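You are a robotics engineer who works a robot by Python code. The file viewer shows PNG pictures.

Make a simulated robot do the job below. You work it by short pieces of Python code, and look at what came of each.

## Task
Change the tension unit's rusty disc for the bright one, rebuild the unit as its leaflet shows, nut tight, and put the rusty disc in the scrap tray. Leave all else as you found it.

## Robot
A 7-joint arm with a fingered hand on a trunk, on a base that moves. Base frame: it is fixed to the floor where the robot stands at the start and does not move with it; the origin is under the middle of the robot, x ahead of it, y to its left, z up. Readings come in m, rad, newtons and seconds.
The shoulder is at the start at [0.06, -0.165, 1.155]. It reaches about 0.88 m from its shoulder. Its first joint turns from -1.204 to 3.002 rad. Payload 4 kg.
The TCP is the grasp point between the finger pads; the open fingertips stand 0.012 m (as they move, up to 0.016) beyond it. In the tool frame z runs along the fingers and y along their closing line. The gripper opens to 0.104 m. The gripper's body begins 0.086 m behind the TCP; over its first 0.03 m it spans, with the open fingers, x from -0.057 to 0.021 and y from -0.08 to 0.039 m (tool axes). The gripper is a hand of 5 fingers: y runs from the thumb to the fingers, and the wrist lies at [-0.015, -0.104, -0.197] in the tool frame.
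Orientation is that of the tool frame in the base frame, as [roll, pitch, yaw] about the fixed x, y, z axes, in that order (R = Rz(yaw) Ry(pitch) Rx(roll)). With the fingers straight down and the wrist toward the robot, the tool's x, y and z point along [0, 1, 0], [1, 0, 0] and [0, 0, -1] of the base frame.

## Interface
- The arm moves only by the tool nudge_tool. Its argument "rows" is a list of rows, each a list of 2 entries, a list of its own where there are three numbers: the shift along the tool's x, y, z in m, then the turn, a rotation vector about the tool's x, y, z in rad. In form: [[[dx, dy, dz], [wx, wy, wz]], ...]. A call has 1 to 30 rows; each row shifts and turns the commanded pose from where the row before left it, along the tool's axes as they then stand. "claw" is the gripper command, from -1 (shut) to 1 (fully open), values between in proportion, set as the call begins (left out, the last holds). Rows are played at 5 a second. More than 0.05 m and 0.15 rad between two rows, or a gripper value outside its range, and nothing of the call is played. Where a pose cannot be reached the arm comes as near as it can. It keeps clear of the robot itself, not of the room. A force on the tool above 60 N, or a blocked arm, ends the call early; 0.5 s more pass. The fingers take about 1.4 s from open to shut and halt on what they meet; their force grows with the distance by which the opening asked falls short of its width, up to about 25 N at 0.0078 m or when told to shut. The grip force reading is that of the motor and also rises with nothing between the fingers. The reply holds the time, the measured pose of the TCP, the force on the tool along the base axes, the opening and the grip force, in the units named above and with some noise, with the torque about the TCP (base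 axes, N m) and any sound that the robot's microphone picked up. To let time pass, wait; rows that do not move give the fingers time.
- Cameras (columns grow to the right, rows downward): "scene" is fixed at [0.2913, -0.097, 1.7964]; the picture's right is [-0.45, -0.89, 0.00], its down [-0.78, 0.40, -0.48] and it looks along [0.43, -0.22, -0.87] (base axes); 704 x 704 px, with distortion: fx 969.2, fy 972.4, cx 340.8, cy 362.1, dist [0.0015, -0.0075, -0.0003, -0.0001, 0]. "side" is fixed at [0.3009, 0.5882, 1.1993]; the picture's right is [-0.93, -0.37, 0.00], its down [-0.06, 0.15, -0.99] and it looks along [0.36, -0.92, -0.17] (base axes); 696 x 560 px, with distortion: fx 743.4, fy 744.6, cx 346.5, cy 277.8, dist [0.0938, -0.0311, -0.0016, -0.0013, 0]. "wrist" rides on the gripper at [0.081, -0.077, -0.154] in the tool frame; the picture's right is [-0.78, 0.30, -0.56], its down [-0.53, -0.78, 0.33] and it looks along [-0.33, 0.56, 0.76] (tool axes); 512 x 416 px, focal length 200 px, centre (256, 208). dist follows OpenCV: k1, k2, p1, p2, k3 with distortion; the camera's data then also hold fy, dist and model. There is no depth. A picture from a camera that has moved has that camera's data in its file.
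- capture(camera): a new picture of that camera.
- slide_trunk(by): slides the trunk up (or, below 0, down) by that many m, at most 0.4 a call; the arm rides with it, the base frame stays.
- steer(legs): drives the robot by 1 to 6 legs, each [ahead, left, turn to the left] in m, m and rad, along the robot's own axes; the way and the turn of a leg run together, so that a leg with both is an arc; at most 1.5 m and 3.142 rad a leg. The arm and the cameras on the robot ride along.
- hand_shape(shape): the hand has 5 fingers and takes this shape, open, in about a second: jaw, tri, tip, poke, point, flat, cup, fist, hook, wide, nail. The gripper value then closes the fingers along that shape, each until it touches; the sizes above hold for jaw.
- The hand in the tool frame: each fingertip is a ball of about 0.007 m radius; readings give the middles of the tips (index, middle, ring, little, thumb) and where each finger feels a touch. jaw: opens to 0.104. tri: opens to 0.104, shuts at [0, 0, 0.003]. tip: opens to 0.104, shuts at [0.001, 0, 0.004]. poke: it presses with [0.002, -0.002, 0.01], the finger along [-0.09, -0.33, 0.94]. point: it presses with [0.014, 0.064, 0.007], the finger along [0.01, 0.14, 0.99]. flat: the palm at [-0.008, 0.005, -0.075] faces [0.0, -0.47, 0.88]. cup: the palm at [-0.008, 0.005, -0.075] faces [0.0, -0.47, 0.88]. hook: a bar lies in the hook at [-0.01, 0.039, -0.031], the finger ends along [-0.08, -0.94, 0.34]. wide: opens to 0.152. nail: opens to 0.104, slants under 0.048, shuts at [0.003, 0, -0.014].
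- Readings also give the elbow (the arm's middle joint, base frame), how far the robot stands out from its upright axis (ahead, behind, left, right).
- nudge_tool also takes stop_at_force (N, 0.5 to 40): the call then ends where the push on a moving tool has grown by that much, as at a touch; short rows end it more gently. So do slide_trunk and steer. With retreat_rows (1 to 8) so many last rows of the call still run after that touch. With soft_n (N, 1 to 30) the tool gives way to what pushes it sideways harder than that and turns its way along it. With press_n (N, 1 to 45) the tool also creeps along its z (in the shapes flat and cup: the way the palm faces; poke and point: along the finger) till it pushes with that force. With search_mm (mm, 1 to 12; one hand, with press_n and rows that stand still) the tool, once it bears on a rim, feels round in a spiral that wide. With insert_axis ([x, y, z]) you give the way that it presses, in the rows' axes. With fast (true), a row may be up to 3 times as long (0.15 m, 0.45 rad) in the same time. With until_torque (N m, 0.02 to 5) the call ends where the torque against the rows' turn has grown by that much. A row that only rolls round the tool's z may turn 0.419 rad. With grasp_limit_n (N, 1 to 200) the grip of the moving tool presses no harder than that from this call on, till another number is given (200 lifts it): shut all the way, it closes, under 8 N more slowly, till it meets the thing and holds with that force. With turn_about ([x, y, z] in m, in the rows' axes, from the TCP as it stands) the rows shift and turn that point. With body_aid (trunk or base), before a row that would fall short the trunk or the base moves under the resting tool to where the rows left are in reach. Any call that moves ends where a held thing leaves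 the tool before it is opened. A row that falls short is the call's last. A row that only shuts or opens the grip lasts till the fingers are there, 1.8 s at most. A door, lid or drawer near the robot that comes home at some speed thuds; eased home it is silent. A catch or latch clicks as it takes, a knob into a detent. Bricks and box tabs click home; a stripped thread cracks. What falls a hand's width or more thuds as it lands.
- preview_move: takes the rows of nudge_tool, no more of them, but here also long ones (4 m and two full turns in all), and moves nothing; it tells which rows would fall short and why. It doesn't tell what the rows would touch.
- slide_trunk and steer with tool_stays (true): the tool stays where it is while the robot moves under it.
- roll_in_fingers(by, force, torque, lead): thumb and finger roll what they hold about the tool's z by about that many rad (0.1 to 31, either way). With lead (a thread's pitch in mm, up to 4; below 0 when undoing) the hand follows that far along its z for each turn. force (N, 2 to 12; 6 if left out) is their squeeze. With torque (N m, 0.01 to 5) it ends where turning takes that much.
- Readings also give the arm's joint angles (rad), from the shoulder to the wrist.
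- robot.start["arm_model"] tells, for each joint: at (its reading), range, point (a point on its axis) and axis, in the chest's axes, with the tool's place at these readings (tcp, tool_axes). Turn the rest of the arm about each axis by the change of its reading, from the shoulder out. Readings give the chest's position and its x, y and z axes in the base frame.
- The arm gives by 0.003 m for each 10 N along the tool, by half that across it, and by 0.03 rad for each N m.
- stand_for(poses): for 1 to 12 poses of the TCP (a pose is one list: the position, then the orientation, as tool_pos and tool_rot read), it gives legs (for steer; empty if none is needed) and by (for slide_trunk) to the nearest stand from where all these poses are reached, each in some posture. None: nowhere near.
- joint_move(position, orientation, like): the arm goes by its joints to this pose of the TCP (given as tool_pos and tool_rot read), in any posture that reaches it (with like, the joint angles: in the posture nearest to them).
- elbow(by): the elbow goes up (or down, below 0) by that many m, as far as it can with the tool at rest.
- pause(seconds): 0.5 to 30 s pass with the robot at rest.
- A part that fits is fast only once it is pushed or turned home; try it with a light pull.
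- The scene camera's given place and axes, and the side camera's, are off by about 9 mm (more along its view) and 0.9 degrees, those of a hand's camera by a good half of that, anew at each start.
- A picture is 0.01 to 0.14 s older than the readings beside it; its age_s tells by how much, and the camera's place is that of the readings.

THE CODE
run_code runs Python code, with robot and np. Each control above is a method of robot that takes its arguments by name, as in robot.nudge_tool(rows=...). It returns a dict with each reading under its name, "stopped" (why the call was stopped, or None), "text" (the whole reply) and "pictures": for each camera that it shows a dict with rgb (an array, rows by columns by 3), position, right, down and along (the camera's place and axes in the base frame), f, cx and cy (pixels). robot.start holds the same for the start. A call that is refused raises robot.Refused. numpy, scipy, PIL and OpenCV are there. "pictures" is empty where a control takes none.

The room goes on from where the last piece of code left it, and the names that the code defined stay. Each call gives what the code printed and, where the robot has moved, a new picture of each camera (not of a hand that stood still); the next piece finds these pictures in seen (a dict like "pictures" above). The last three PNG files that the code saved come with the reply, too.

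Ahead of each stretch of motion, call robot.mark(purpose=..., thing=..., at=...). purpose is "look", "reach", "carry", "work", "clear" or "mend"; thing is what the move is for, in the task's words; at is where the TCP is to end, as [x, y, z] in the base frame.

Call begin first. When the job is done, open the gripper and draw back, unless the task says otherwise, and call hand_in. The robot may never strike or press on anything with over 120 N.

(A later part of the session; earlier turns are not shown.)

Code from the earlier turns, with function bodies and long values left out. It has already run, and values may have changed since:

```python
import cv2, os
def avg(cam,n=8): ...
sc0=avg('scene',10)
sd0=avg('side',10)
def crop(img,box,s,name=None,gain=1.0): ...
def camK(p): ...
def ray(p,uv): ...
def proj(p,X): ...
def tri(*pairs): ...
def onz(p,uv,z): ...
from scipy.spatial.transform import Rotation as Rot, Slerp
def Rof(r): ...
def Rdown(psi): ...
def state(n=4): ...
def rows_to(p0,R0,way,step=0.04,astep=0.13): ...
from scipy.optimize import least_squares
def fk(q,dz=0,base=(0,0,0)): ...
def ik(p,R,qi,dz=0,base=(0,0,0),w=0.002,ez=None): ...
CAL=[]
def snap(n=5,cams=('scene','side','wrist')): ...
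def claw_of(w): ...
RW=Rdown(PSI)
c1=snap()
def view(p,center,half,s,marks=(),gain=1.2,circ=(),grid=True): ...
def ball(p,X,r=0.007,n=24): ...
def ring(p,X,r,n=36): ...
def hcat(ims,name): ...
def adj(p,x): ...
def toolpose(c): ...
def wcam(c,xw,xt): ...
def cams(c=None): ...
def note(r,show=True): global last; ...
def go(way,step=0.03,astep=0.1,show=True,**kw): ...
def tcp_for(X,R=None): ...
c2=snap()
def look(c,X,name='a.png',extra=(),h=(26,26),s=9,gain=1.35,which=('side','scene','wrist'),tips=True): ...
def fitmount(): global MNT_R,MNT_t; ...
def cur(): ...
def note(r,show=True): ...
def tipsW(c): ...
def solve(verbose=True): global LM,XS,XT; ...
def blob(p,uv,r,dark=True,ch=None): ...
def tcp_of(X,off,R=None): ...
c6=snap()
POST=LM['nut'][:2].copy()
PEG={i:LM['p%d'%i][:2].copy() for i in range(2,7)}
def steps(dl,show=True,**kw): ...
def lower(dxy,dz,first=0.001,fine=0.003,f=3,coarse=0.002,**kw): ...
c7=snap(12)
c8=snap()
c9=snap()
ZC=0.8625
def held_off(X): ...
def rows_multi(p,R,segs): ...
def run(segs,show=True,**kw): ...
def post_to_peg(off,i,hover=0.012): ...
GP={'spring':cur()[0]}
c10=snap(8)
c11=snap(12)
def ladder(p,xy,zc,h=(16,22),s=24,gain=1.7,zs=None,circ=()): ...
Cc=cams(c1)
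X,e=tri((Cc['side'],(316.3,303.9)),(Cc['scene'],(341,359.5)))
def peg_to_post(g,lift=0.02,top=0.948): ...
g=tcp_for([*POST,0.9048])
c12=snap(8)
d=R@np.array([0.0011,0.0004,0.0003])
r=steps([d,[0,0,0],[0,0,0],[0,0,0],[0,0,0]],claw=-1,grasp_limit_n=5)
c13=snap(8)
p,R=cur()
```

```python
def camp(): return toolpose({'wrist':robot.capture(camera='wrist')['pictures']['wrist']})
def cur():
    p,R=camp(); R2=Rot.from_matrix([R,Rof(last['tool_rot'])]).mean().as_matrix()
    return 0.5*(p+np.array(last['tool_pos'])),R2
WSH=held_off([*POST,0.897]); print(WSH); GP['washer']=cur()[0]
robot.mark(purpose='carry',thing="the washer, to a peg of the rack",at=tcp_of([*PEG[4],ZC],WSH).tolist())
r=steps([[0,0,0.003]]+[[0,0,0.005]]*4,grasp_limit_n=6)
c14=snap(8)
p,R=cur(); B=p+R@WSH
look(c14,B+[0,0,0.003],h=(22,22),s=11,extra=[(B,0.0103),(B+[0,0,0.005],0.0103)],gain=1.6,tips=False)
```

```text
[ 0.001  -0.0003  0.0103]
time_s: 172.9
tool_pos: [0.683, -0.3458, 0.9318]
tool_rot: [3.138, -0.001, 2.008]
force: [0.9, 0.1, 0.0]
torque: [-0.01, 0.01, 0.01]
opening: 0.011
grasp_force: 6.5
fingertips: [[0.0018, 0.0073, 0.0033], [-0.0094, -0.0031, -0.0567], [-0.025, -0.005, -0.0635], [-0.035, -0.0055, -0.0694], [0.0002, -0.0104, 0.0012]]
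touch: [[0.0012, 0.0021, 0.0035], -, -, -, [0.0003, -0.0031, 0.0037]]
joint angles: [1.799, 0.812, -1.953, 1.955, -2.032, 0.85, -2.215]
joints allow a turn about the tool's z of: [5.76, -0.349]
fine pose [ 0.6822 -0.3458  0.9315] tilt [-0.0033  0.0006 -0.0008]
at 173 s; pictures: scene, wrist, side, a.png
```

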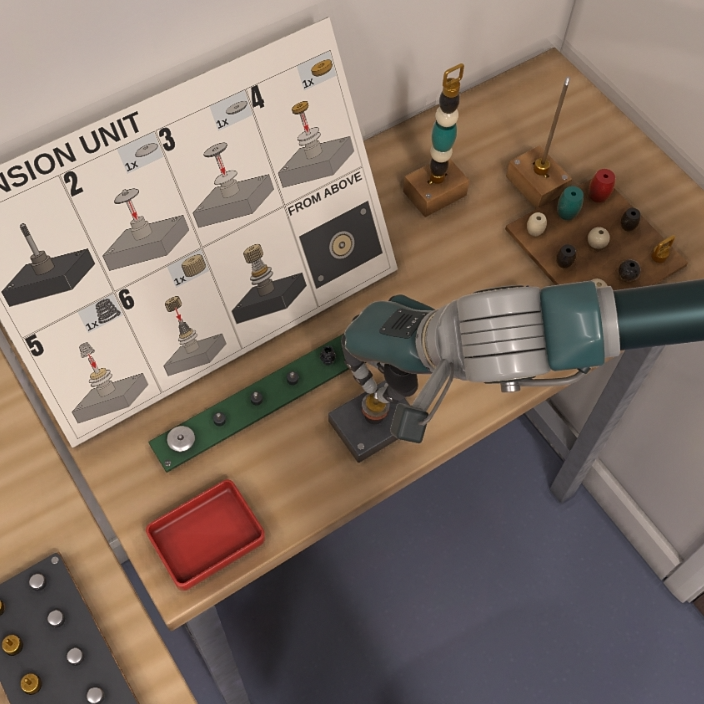

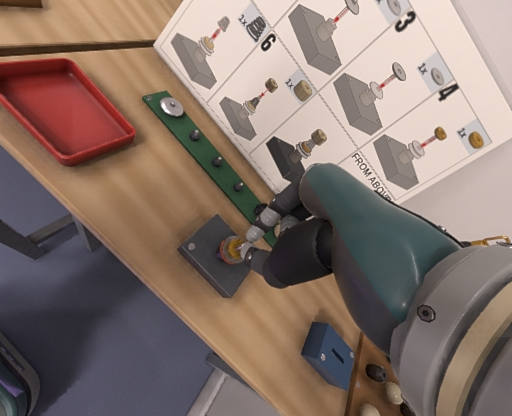

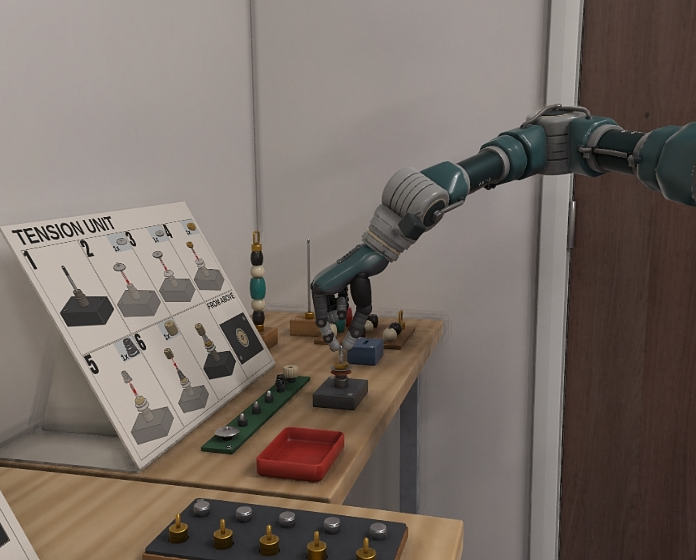

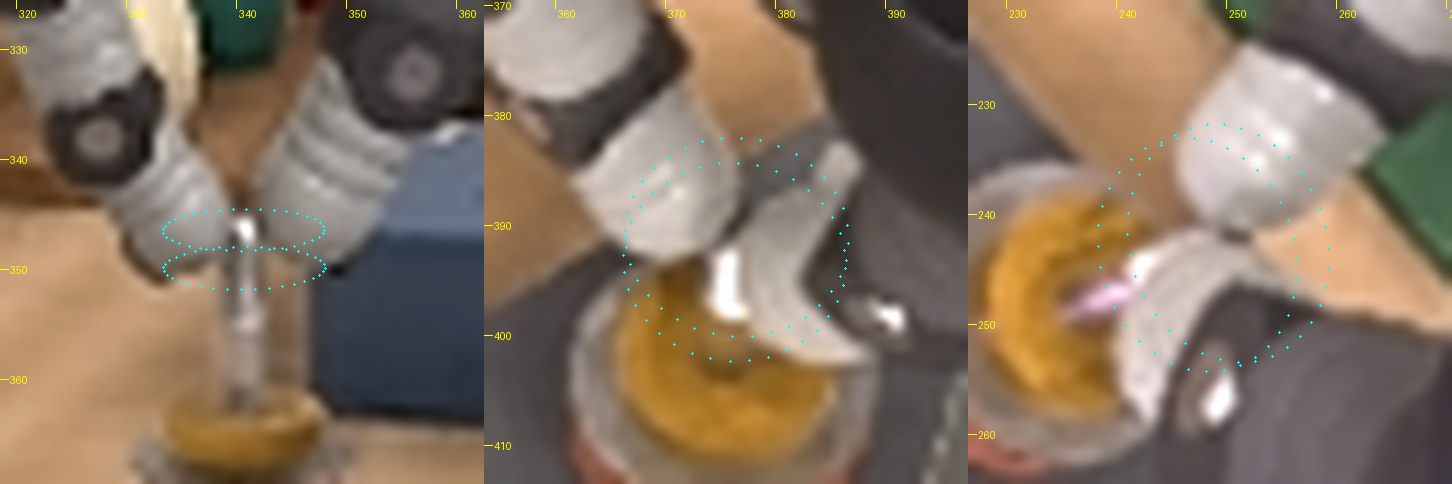

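```python
REFS={i:wcam(CAL[i],XS['wrist'],XT[i])[0] for i in (2,6)}
FEAT=['rs','rFL','dh','p2','p3','p4','bs','bs2','bA','bB','bC','un','uf','us','rNR']
def gray(p): 
    a=p['rgb'].astype(np.float32); return np.log(a+12)
def patch(p,X,half,n):
    t=np.linspace(-half,half,n); gx,gy=np.meshgrid(t,t)
    uv=proj(p,np.c_[X[0]+gx.ravel(),X[1]+gy.ravel(),np.full(n*n,X[2])]).astype(np.float32).reshape(n,n,2)
    if uv.min()<1 or uv[...,0].max()>510 or uv[...,1].max()>414: return None
    return cv2.remap(gray(p),uv[...,0],uv[...,1],cv2.INTER_CUBIC)
def pnp(c,skip=(),verbose=False):
    w=adj(c['wrist'],XS['wrist']); p0,R0=toolpose(c)
    ri=min(REFS,key=lambda i:np.linalg.norm(REFS[i]['position']-w['position'])); ref=REFS[ri]
    obs=[]
    for n in FEAT:
        if n in skip: continue
        X=LM[n]; a=patch(ref,X,0.008,65); b=patch(w,X,0.012,97)
        if a is None or b is None: continue
        a=a-a.mean((0,1)); m=cv2.matchTemplate(b,a,cv2.TM_CCOEFF_NORMED)
        _,mx,_,(i,j)=cv2.minMaxLoc(m)
        if mx<0.85 or not(0<i<32 and 0<j<32): continue
        f=lambda l,c_,r:0.5*(l-r)/(l-2*c_+r)
        d=(np.array([i+f(*m[j,i-1:i+2]),j+f(*m[j-1:j+2,i])])-16)*0.00025
        obs.append((n,X,proj(w,X+[d[0],d[1],0]),mx))
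    pr=c['p']-p0
    def res(x):
        cam=wcam(c,XS['wrist'],x)[0]
        e=[(proj(cam,X)-uv)/0.25 for n,X,uv,mx in obs]
        return np.concatenate(e+[(x[:3]-pr/2)/0.0006,x[3:]/0.0012])
    s=least_squares(res,np.zeros(6),x_scale=0.001,loss='soft_l1')
    cam,p,R=wcam(c,XS['wrist'],s.x); c['wfit']=cam; c['pfit']=p; c['Rfit']=R
    if verbose: print(ri,[(o[0],round(o[3],2)) for o in obs],'rms',np.sqrt(np.mean(s.fun[:-6]**2))*0.25)
    return p,R
for nm,c in (('c2',c2),('c8',c8),('c9',c9),('c12',c12),('c13',c13),('c14',c14),('c6',c6),('c7',c7),('c10',c10),('c11',c11)):
    p,R=pnp(c,verbose=True); print(nm,p,'cam',((toolpose(c)[0]-p)*1000).round(1),'read',((c['p']-p)*1000).round(1))
```

```text
2 [('rs', 1.0), ('rFL', 1.0), ('dh', 1.0), ('p2', 1.0), ('p3', 1.0), ('p4', 1.0), ('bs', 0.99), ('bs2', 1.0), ('bA', 1.0), ('bB', 1.0), ('bC', 1.0), ('un', 1.0), ('uf', 1.0), ('us', 1.0), ('rNR', 1.0)] rms 0.02360235169086445
c2 [ 0.6814 -0.3444  0.93  ] cam [ 0.5  0.2 -0.3] read [-0.  -0.9  0.2]
2 [('rs', 0.96), ('rFL', 0.99), ('dh', 0.92), ('p2', 0.94), ('p3', 0.95), ('p4', 0.96), ('bs', 0.93), ('bA', 0.99), ('bB', 0.95), ('bC', 0.99), ('un', 0.96), ('uf', 0.93), ('us', 0.99)] rms 0.13102031863950905
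c8 [ 0.6837 -0.3456  0.9134] cam [-0.4 -0.2  0.2] read [-0.6 -0.3 -0.2]
2 [('rs', 0.9), ('rFL', 0.99), ('dh', 0.93), ('p2', 0.97), ('p3', 0.96), ('p4', 0.93), ('bs', 0.95), ('bA', 0.99), ('bB', 0.95), ('bC', 0.99), ('un', 0.98), ('uf', 0.94)] rms 0.09822804301319792
c9 [ 0.684  -0.3455  0.9142] cam [-0.5 -0.2 -0. ] read [-0.6 -0.8  0.3]
2 [('rs', 0.92), ('rFL', 0.99), ('dh', 0.96), ('p2', 0.96), ('p3', 0.93), ('p4', 0.94), ('bs', 0.95), ('bA', 0.99), ('bB', 0.96), ('bC', 0.99), ('un', 0.95), ('uf', 0.94), ('us', 0.99)] rms 0.3164895807198415
c12 [ 0.6827 -0.3472  0.9075] cam [-0.1  0.2  0.1] read [-0.1  0.6  1. ]
2 [('rs', 0.98), ('rFL', 0.99), ('dh', 0.93), ('p2', 0.97), ('p3', 0.96), ('p4', 0.96), ('bs', 0.95), ('bA', 0.99), ('bB', 0.94), ('bC', 0.99), ('un', 0.92), ('uf', 0.95), ('us', 0.98)] rms 0.4977902205311773
c13 [ 0.6823 -0.3456  0.9078] cam [ 0.2 -1.3 -0.7] read [ 0.2  0.7 -0.3]
2 [('rs', 0.94), ('rFL', 0.99), ('dh', 0.94), ('p2', 0.94), ('p3', 0.96), ('p4', 0.97), ('bs', 0.92), ('bA', 0.99), ('bB', 0.95), ('bC', 0.99), ('un', 0.98), ('uf', 0.94), ('us', 0.97)] rms 0.33370714147045577
c14 [ 0.6825 -0.3457  0.9311] cam [-1.1 -0.1 -0. ] read [ 0.5 -0.1  0.7]
6 [('rFL', 1.0), ('dh', 1.0), ('p2', 1.0), ('p3', 1.0), ('p4', 1.0), ('bs', 1.0), ('bs2', 0.99), ('bA', 1.0), ('bC', 1.0), ('rNR', 1.0)] rms 0.027201428723770682
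c6 [ 0.7785 -0.3812  0.886 ] cam [-0.8 -0.6  0.4] read [-1.1  0.6  1. ]
6 [('rFL', 0.98), ('dh', 0.98), ('p2', 0.97), ('p3', 0.96), ('p4', 0.95), ('bs2', 0.94), ('bA', 0.99), ('rNR', 0.98)] rms 0.14744161398706584
c7 [ 0.7779 -0.3813  0.8744] cam [-1.5  0.7  1.2] read [-0.3  0.7  0.5]
6 [('rFL', 0.97), ('dh', 0.96), ('p2', 0.89), ('bs', 0.93), ('bs2', 0.87), ('bA', 0.95), ('rNR', 0.99)] rms 0.30917306738701583
c10 [ 0.7742 -0.3357  0.8862] cam [-0.9 -0.5  0.7] read [-1.4 -0.9  0.9]
6 [('rFL', 0.98), ('dh', 0.96), ('p2', 0.9), ('bs', 0.93), ('bs2', 0.88), ('bA', 0.96), ('rNR', 0.99)] rms 0.2888699386406576
c11 [ 0.7743 -0.3353  0.875 ] cam [-0.4  1.4  0.4] read [-0.9  0.3  0. ]
at 173 s; pictures: none, as the robot has not moved
```

```python
def cur(n=3):
    c={'wrist':avg('wrist',n),'p':np.array(last['tool_pos'])}
    return pnp(c)
def cams(c=None):
    o={'scene':adj(c['scene'] if c and 'scene' in c else sc0,XS['scene']),'side':adj(c['side'] if c and 'side' in c else sd0,XS['side'])}
    if c and 'wrist' in c:
        if 'wfit' not in c: pnp(c)
        o['wrist']=c['wfit']
    return o
def tipsW(c):
    if 'wfit' not in c: pnp(c)
    return c['pfit']+c['tips']@c['Rfit'].T
RW0=RW.copy()
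RW=RW0@Rot.from_rotvec([-0.022,0,0]).as_matrix()
GOFF=np.array([0.0011,-0.0006,0.0034])
g=tcp_for([*POST,0.8961]); print(g)
robot.mark(purpose='mend',thing="the upper disc with the washer on it",at=g.tolist())
r=steps([[0,0,0]],claw=claw_of(0.040),show=False); print(r['opening'])
r=run([(g+[0,0,0.02],0.008),(g+[0,0,0.004],0.005),(g,0.002)],stop_at_force=4)
c15=snap(8)
look(c15,[*POST,0.908],h=(32,32),s=8,extra=[([*POST,0.8962],0.0142)],gain=1.6)
p,R=cur(); print('rim centre in tool',R.T@(np.r_[POST,0.8962]-p), 'tips z',tipsW(c15)[[0,4],2])
```

```text
[ 0.6828 -0.3459  0.8995]
0.0379
time_s: 176.6
tool_pos: [0.683, -0.3464, 0.8998]
tool_rot: [3.119, 0.001, 2.007]
force: [-0.5, 0.6, 1.2]
torque: [-0.02, 0.01, -0.02]
opening: 0.038
grasp_force: 0.2
fingertips: [[-0.0006, 0.027, 0.0041], [-0.0091, -0.0048, -0.048], [-0.0254, -0.0068, -0.0559], [-0.0357, -0.0076, -0.0624], [0.0003, -0.0278, 0.0031]]
joint angles: [1.723, 0.81, -1.965, 1.948, -2.15, 0.808, -2.157]
joints allow a turn about the tool's z of: [5.585, -0.349]
fine pose [ 0.6835 -0.3459  0.8984] tilt [ 0.0017 -0.0009 -0.0017]
rim centre in tool [ 0.0014 -0.0011  0.0022] tips z [0.8949 0.8947]
at 177 s; pictures: scene, wrist, side, a.png
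```

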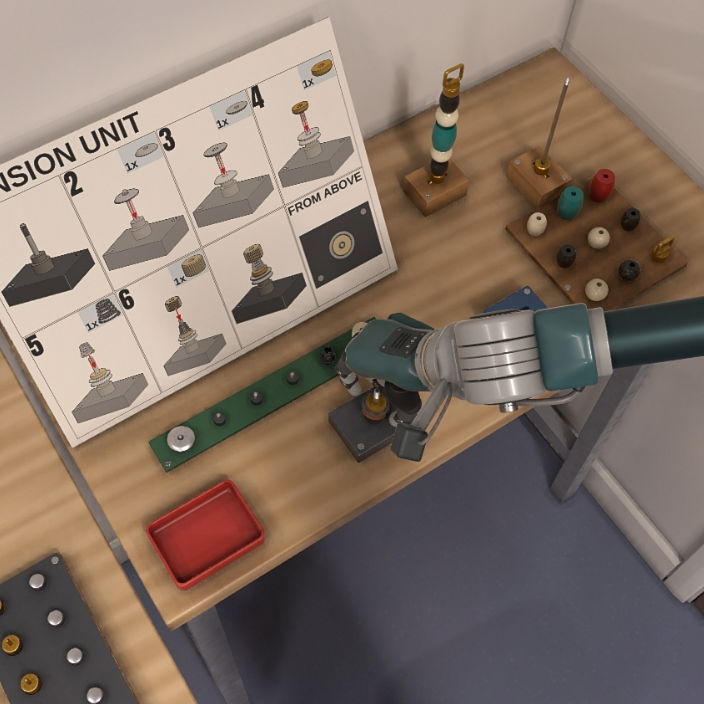

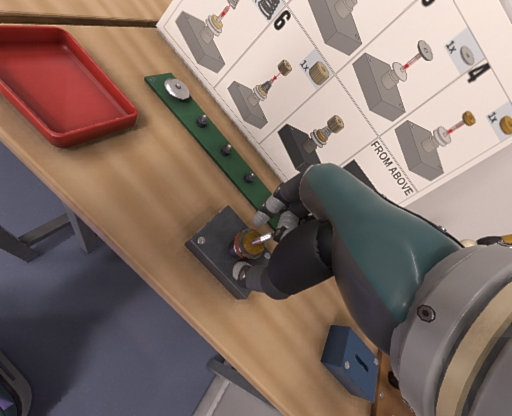

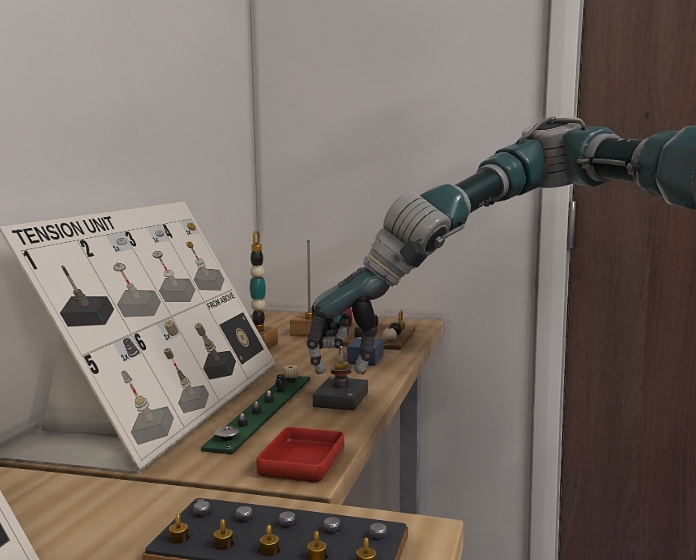

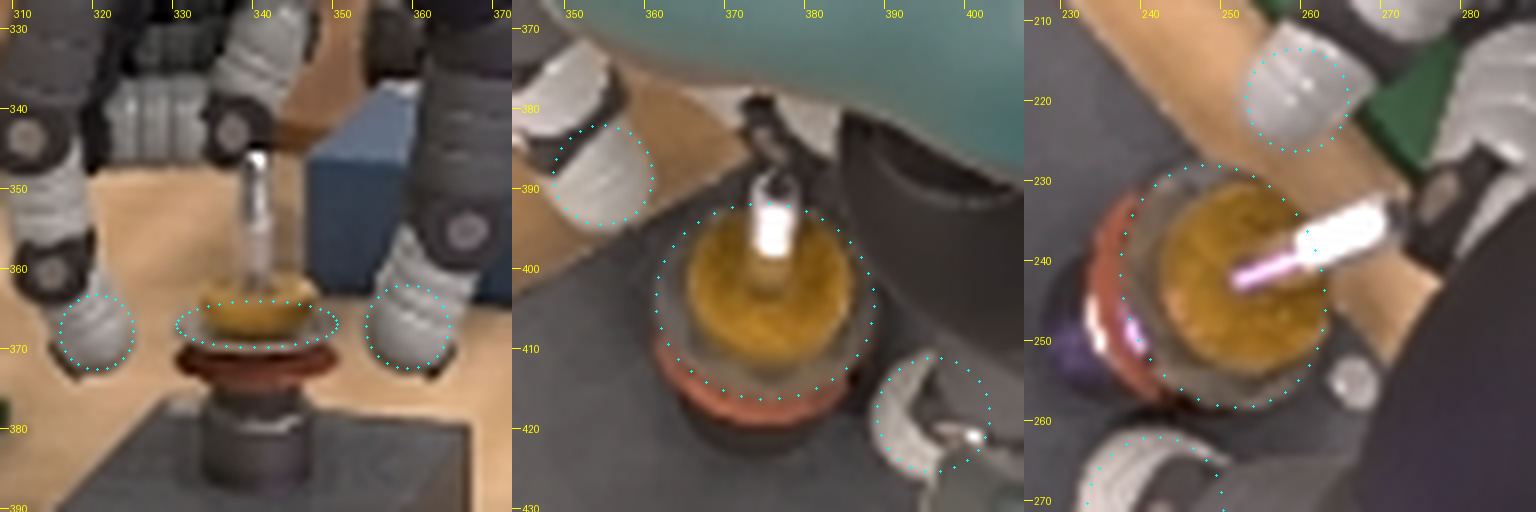

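```python
p,R=cur()
r=steps([R@np.array([0.0004,-0.0003,0])+[0,0,0.001]],claw=claw_of(0.033),show=False)
p,R=cur(); rc=R.T@(np.r_[POST,0.8962]-p); print(rc,r['fingertips'])
if abs(rc[2]-0.0031)<0.0009:
    r=steps([[0,0,0]],claw=-1,grasp_limit_n=6)
c16=snap(8)
look(c16,[*POST,0.9],h=(26,22),s=9.5,extra=[([*POST,0.8962],0.0142)],gain=1.6)
p,R=cur(); print('rim centre in tool',R.T@(np.r_[POST,0.8962]-p), 'tips z',tipsW(c16)[[0,4],2])
```

```text
[ 0.0012 -0.0006  0.004 ] [[0.0004, 0.0218, 0.0045], [-0.0091, -0.0048, -0.048], [-0.0256, -0.0076, -0.0551], [-0.0357, -0.0076, -0.0624], [0.0009, -0.0227, 0.0031]]
time_s: 178.6
tool_pos: [0.6823, -0.3469, 0.9016]
tool_rot: [3.119, 0.001, 2.007]
force: [0.3, 0.1, -0.3]
mean force: [0.07, -0.19, 0.07]
torque: [0.0, -0.01, -0.04]
opening: 0.0249
grasp_force: 6.1
fingertips: [[0.0005, 0.0184, 0.0039], [-0.0091, -0.0032, -0.0513], [-0.025, -0.0065, -0.0606], [-0.0364, -0.0075, -0.066], [-0.0001, -0.0202, 0.0035]]
touch: [[0.0002, 0.0146, 0.0037], -, -, -, [0.0012, -0.0142, 0.0029]]
joint angles: [1.724, 0.812, -1.963, 1.951, -2.15, 0.812, -2.157]
joints allow a turn about the tool's z of: [5.585, -0.349]
fine pose [ 0.6827 -0.346   0.9002] tilt [ 0.0023 -0.0013 -0.0008]
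rim centre in tool [ 0.0012 -0.0004  0.004 ] tips z [0.8966 0.8963]
at 179 s; pictures: scene, wrist, side, a.png
```

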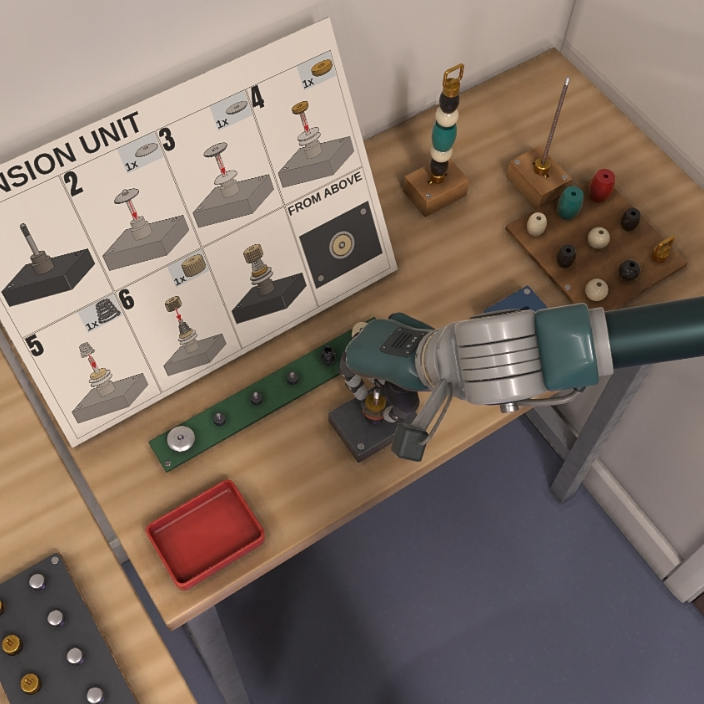

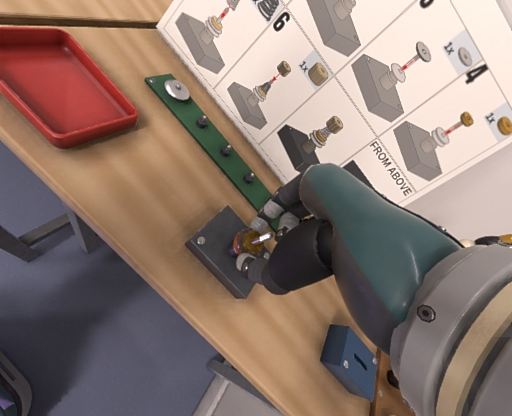

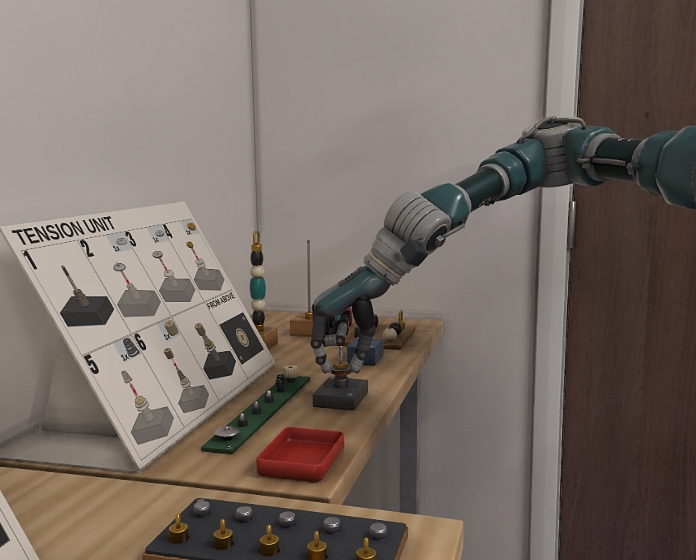

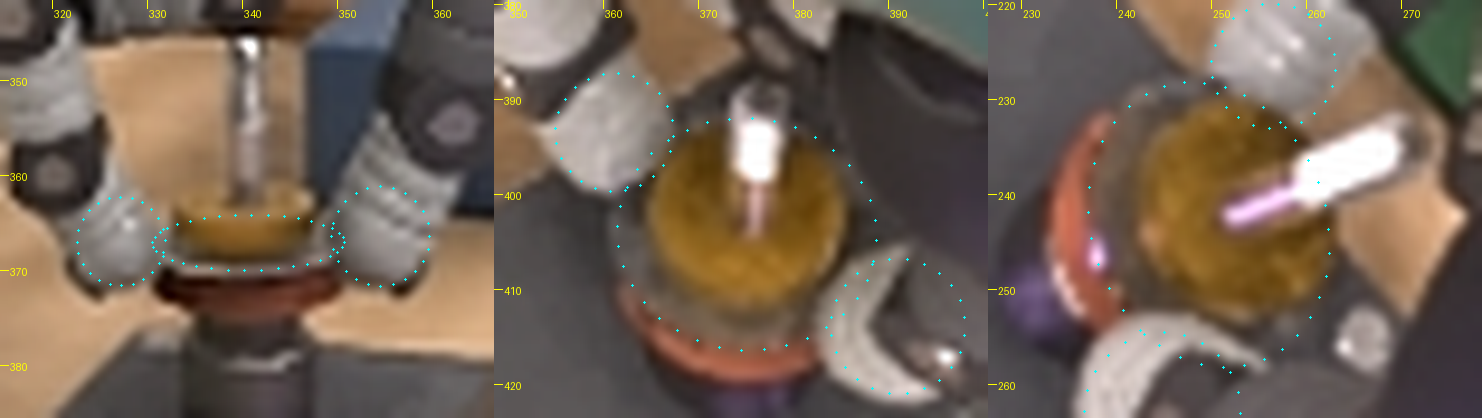

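```python
UD=held_off([*POST,0.8927]); print(UD); GP['upper']=cur()[0]
robot.mark(purpose='carry',thing="the upper disc with the washer, to a peg of the rack",at=tcp_of([*PEG[4],ZC],UD).tolist())
r=steps([[0,0,0.003]]+[[0,0,0.005]]*4)
c17=snap(8)
p,R=cur(); B=p+R@UD
look(c17,B+[0,0,0.003],h=(22,22),s=11,extra=[(B+[0,0,0.0035],0.0142),(B+[0,0,0.0093],0.0103)],gain=1.6,tips=False)
```

```text
[ 0.0012 -0.0005  0.0075]
time_s: 180.1
tool_pos: [0.6819, -0.3452, 0.9246]
tool_rot: [3.119, 0.001, 2.007]
force: [0.3, -0.8, 0.3]
torque: [-0.01, 0.02, 0.02]
opening: 0.0249
grasp_force: 5.7
fingertips: [[0.0005, 0.0184, 0.0039], [-0.0095, -0.0024, -0.0589], [-0.0249, -0.0055, -0.066], [-0.0378, -0.0055, -0.0702], [-0.0001, -0.0202, 0.0035]]
touch: [[-0.0009, 0.0143, 0.004], -, -, -, [0.0013, -0.0133, 0.0028]]
joint angles: [1.77, 0.82, -1.946, 1.965, -2.084, 0.84, -2.19]
joints allow a turn about the tool's z of: [5.585, -0.349]
fine pose [ 0.6823 -0.3458  0.9233] tilt [-0.0004 -0.0008 -0.0015]
at 180 s; pictures: scene, wrist, side, a.png
```

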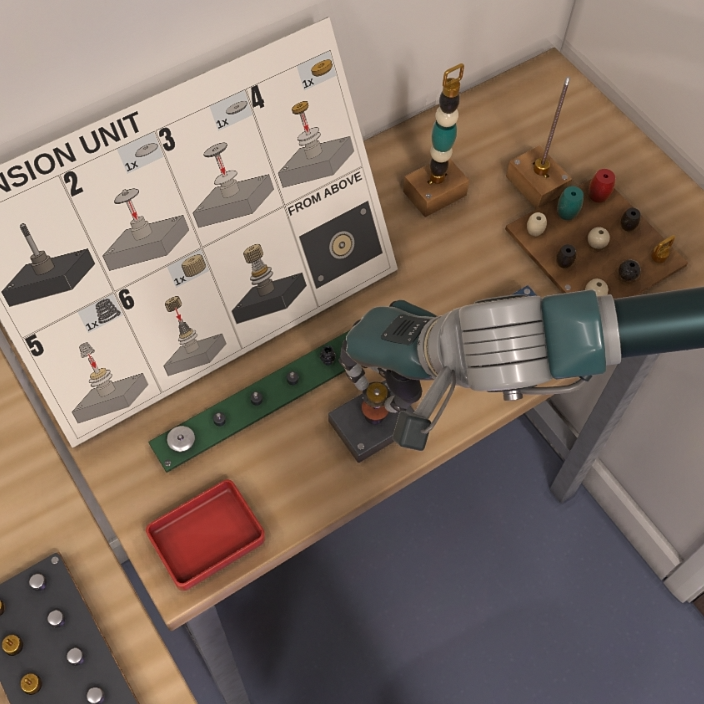

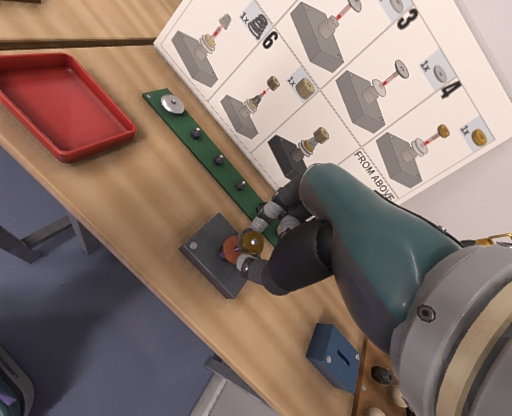

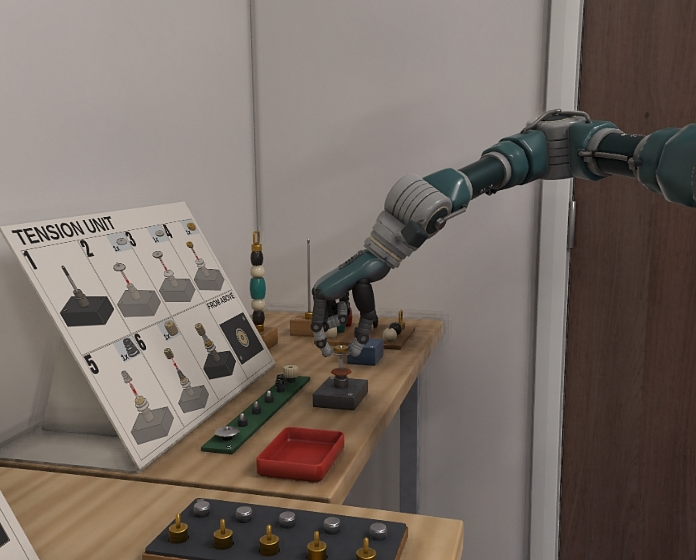

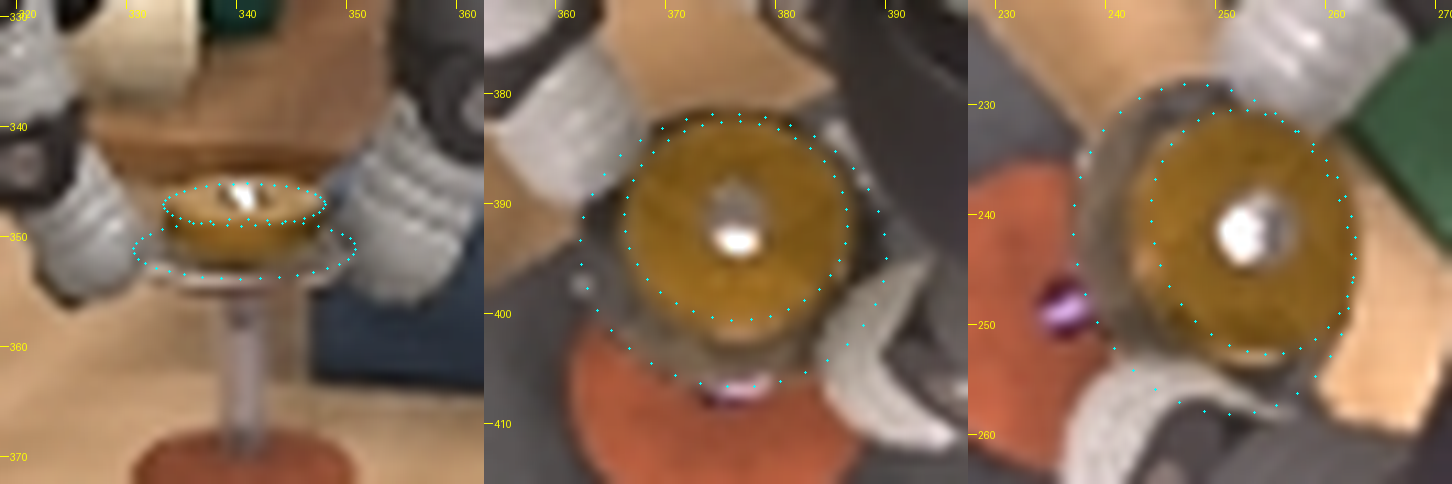

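```python
segs,end=post_to_peg(UD,3,hover=0.0115)
segs=[(t,min(s_,0.017)) for t,s_ in segs]
robot.mark(purpose='carry',thing="the upper disc with the washer, to a peg of the rack",at=end.tolist())
r=run(segs)
c18=snap(8)
p,R=pnp(c18,verbose=True); B=p+R@UD; print('bottom',B,'peg',PEG[3])
look(c18,B+[0,0,0.0],h=(21,22),s=12,extra=[(B+[0,0,0.0035],0.0142),(B+[0,0,0.0093],0.0103),(B+[0,0,0.0093],0.0035),(np.r_[PEG[3],ZC],0.006)],gain=1.6,tips=False)
```

```text
time_s: 183.4
tool_pos: [0.7635, -0.2439, 0.8812]
tool_rot: [3.119, 0.001, 2.007]
force: [-0.4, -0.5, -0.2]
torque: [-0.01, 0.02, -0.01]
opening: 0.0249
grasp_force: 5.8
fingertips: [[0.0005, 0.0184, 0.0039], [-0.0095, -0.0024, -0.0589], [-0.0249, -0.0055, -0.066], [-0.0378, -0.0055, -0.0702], [-0.0001, -0.0202, 0.0035]]
touch: [[-0.0001, 0.0142, 0.0034], -, -, -, [0.001, -0.0137, 0.0034]]
joint angles: [1.628, 0.438, -1.901, 1.536, -2.063, 0.787, -2.197]
joints allow a turn about the tool's z of: [2.269, -0.349]
fine pose [ 0.764  -0.2441  0.8815] tilt [ 0.0009 -0.0021 -0.0037]
2 [('rs', 0.91), ('rFL', 0.99), ('dh', 0.92)] rms 0.15934219816394266
bottom [ 0.7632 -0.2432  0.874 ] peg [ 0.7619 -0.2427]
at 183 s; pictures: scene, wrist, side, a.png
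```

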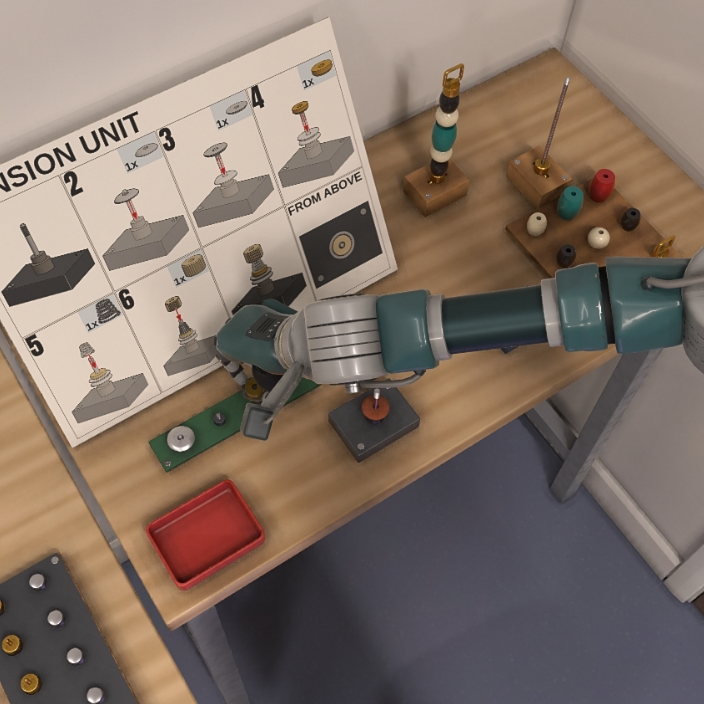

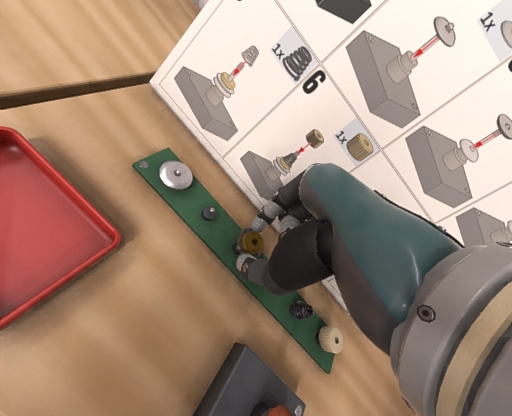

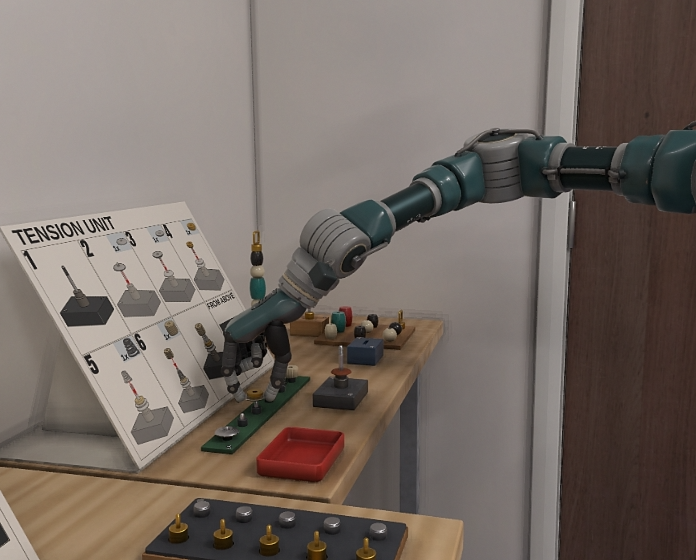

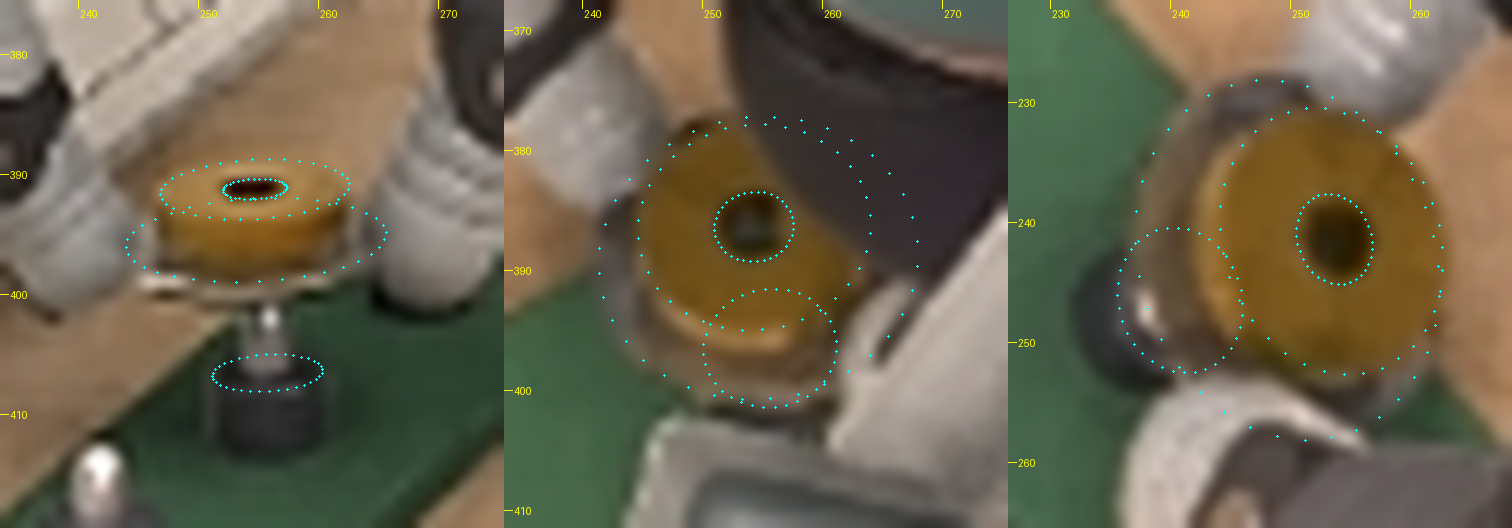

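```python
r=lower([-0.0014,0.0003],0.0118,first=0.0005,f=2.0,coarse=0.0015)
c19=snap(8)
p,R=pnp(c19,verbose=True); B=p+R@UD; print('bottom',B,'peg',PEG[3])
B=np.r_[PEG[3],ZC]
look(c19,B+[0,0,0.003],h=(21,22),s=12,extra=[(B+[0,0,0.0035],0.0142),(B+[0,0,0.0093],0.0103),(B+[0,0,0.0093],0.0035)],gain=1.6,tips=False)
```

```text
time_s: 186.0
tool_pos: [0.761, -0.244, 0.8708]
tool_rot: [3.119, 0.001, 2.007]
force: [0.1, 0.5, 0.5]
mean force: [-0.07, 0.04, 0.62]
torque: [0.02, 0.0, 0.01]
opening: 0.0249
grasp_force: 5.9
fingertips: [[0.0005, 0.0184, 0.0039], [-0.0095, -0.0024, -0.0589], [-0.0249, -0.0055, -0.066], [-0.0378, -0.0055, -0.0702], [-0.0001, -0.0202, 0.0035]]
touch: [[0.0001, 0.0138, 0.0045], -, -, -, [0.0002, -0.0134, 0.0035]]
joint angles: [1.607, 0.435, -1.906, 1.534, -2.093, 0.778, -2.178]
joints allow a turn about the tool's z of: [2.269, -0.349]
fine pose [ 0.7616 -0.243   0.87  ] tilt [-0.0003 -0.0007 -0.0029]
6 [('rFL', 0.97), ('rNR', 0.97)] rms 0.05367854390631667
bottom [ 0.7608 -0.2421  0.8626] peg [ 0.7619 -0.2427]
at 186 s; pictures: scene, wrist, side, a.png
```

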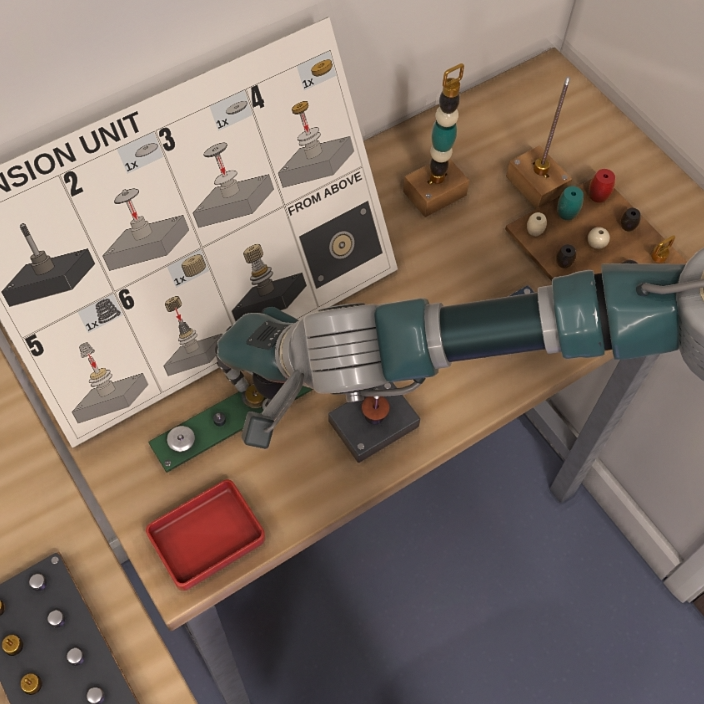

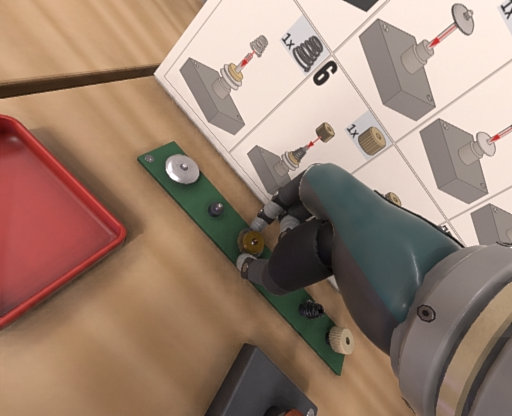

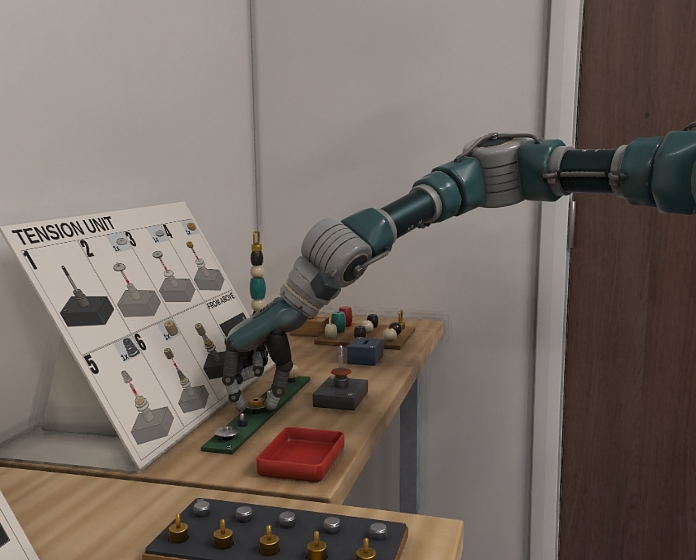

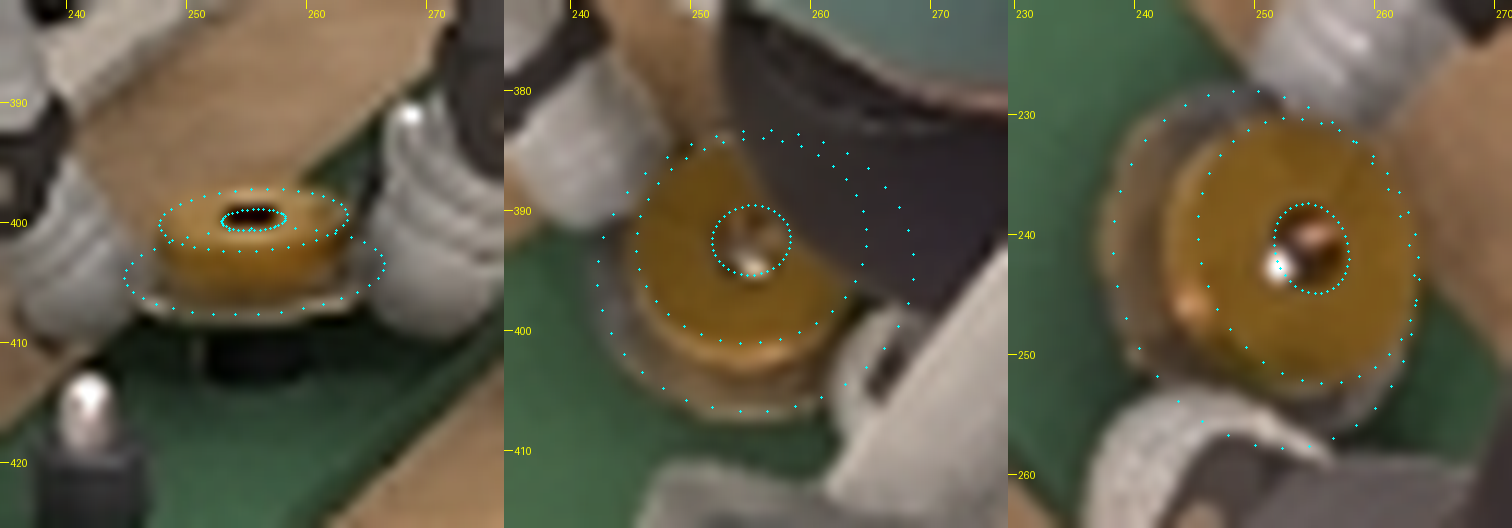

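```python
GP['upper_peg']=np.array([0.7616,-0.2432,0.8702]); c_up=c19
robot.mark(purpose='clear',thing='the upper disc with the washer',at=(cur()[0]+[0,0,0.02]).tolist())
r=steps([[0,0,0]],claw=claw_of(0.040),show=False); print(r['opening'],r['force'])
GOFF=np.array([0.0013,-0.0005,0.0036])
g=tcp_for([*POST,0.8892]); print(g)
robot.mark(purpose='reach',thing="the rusty disc",at=g.tolist())
segs=peg_to_post(g+[0,0,0.014]); segs=segs[:-2]+[(g+[0,0,0.014],0.013)]
r=run(segs)
c20=snap(8)
p,R=pnp(c20,verbose=True); print(p,'rim centre in tool',R.T@(np.r_[POST,0.8892]-p))
look(c20,[*POST,0.908],h=(32,32),s=8,extra=[([*POST,0.8892],0.0142)],gain=1.6)
B=np.r_[PEG[3],ZC]
look(c20,B+[0,0,0.003],'b.png',h=(21,18),s=12,extra=[(B+[0,0,0.0035],0.0142),(B+[0,0,0.0093],0.0103),(B+[0,0,0.0093],0.0035)],gain=1.6,tips=False)
```

```text
0.0403 [0.0, 0.2, 0.6]
[ 0.6828 -0.3461  0.8928]
time_s: 190.8
tool_pos: [0.6828, -0.3458, 0.9075]
tool_rot: [3.121, 0.001, 2.002]
force: [-0.3, 0.0, -0.2]
torque: [0.0, -0.02, -0.04]
opening: 0.0404
grasp_force: 0.1
fingertips: [[0.0004, 0.0271, 0.0038], [-0.0086, -0.0039, -0.0473], [-0.0255, -0.0067, -0.0548], [-0.0363, -0.0088, -0.0622], [-0.0001, -0.0279, 0.0031]]
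joint angles: [1.698, 0.824, -1.906, 1.957, -2.135, 0.848, -2.183]
joints allow a turn about the tool's z of: [5.585, -0.349]
fine pose [ 0.6831 -0.3459  0.9073] tilt [0.0013 0.0006 0.0041]
2 [('rs', 0.94), ('rFL', 0.99), ('dh', 0.94), ('p2', 0.95), ('p4', 0.94), ('bs', 0.92), ('bA', 0.99), ('bB', 0.93), ('bC', 0.98), ('un', 0.94), ('uf', 0.93)] rms 0.1496251585531127
[ 0.6831 -0.3459  0.9073] rim centre in tool [ 0.0012 -0.0011  0.0181]
at 191 s; pictures: scene, wrist, side, a.png, b.png
```

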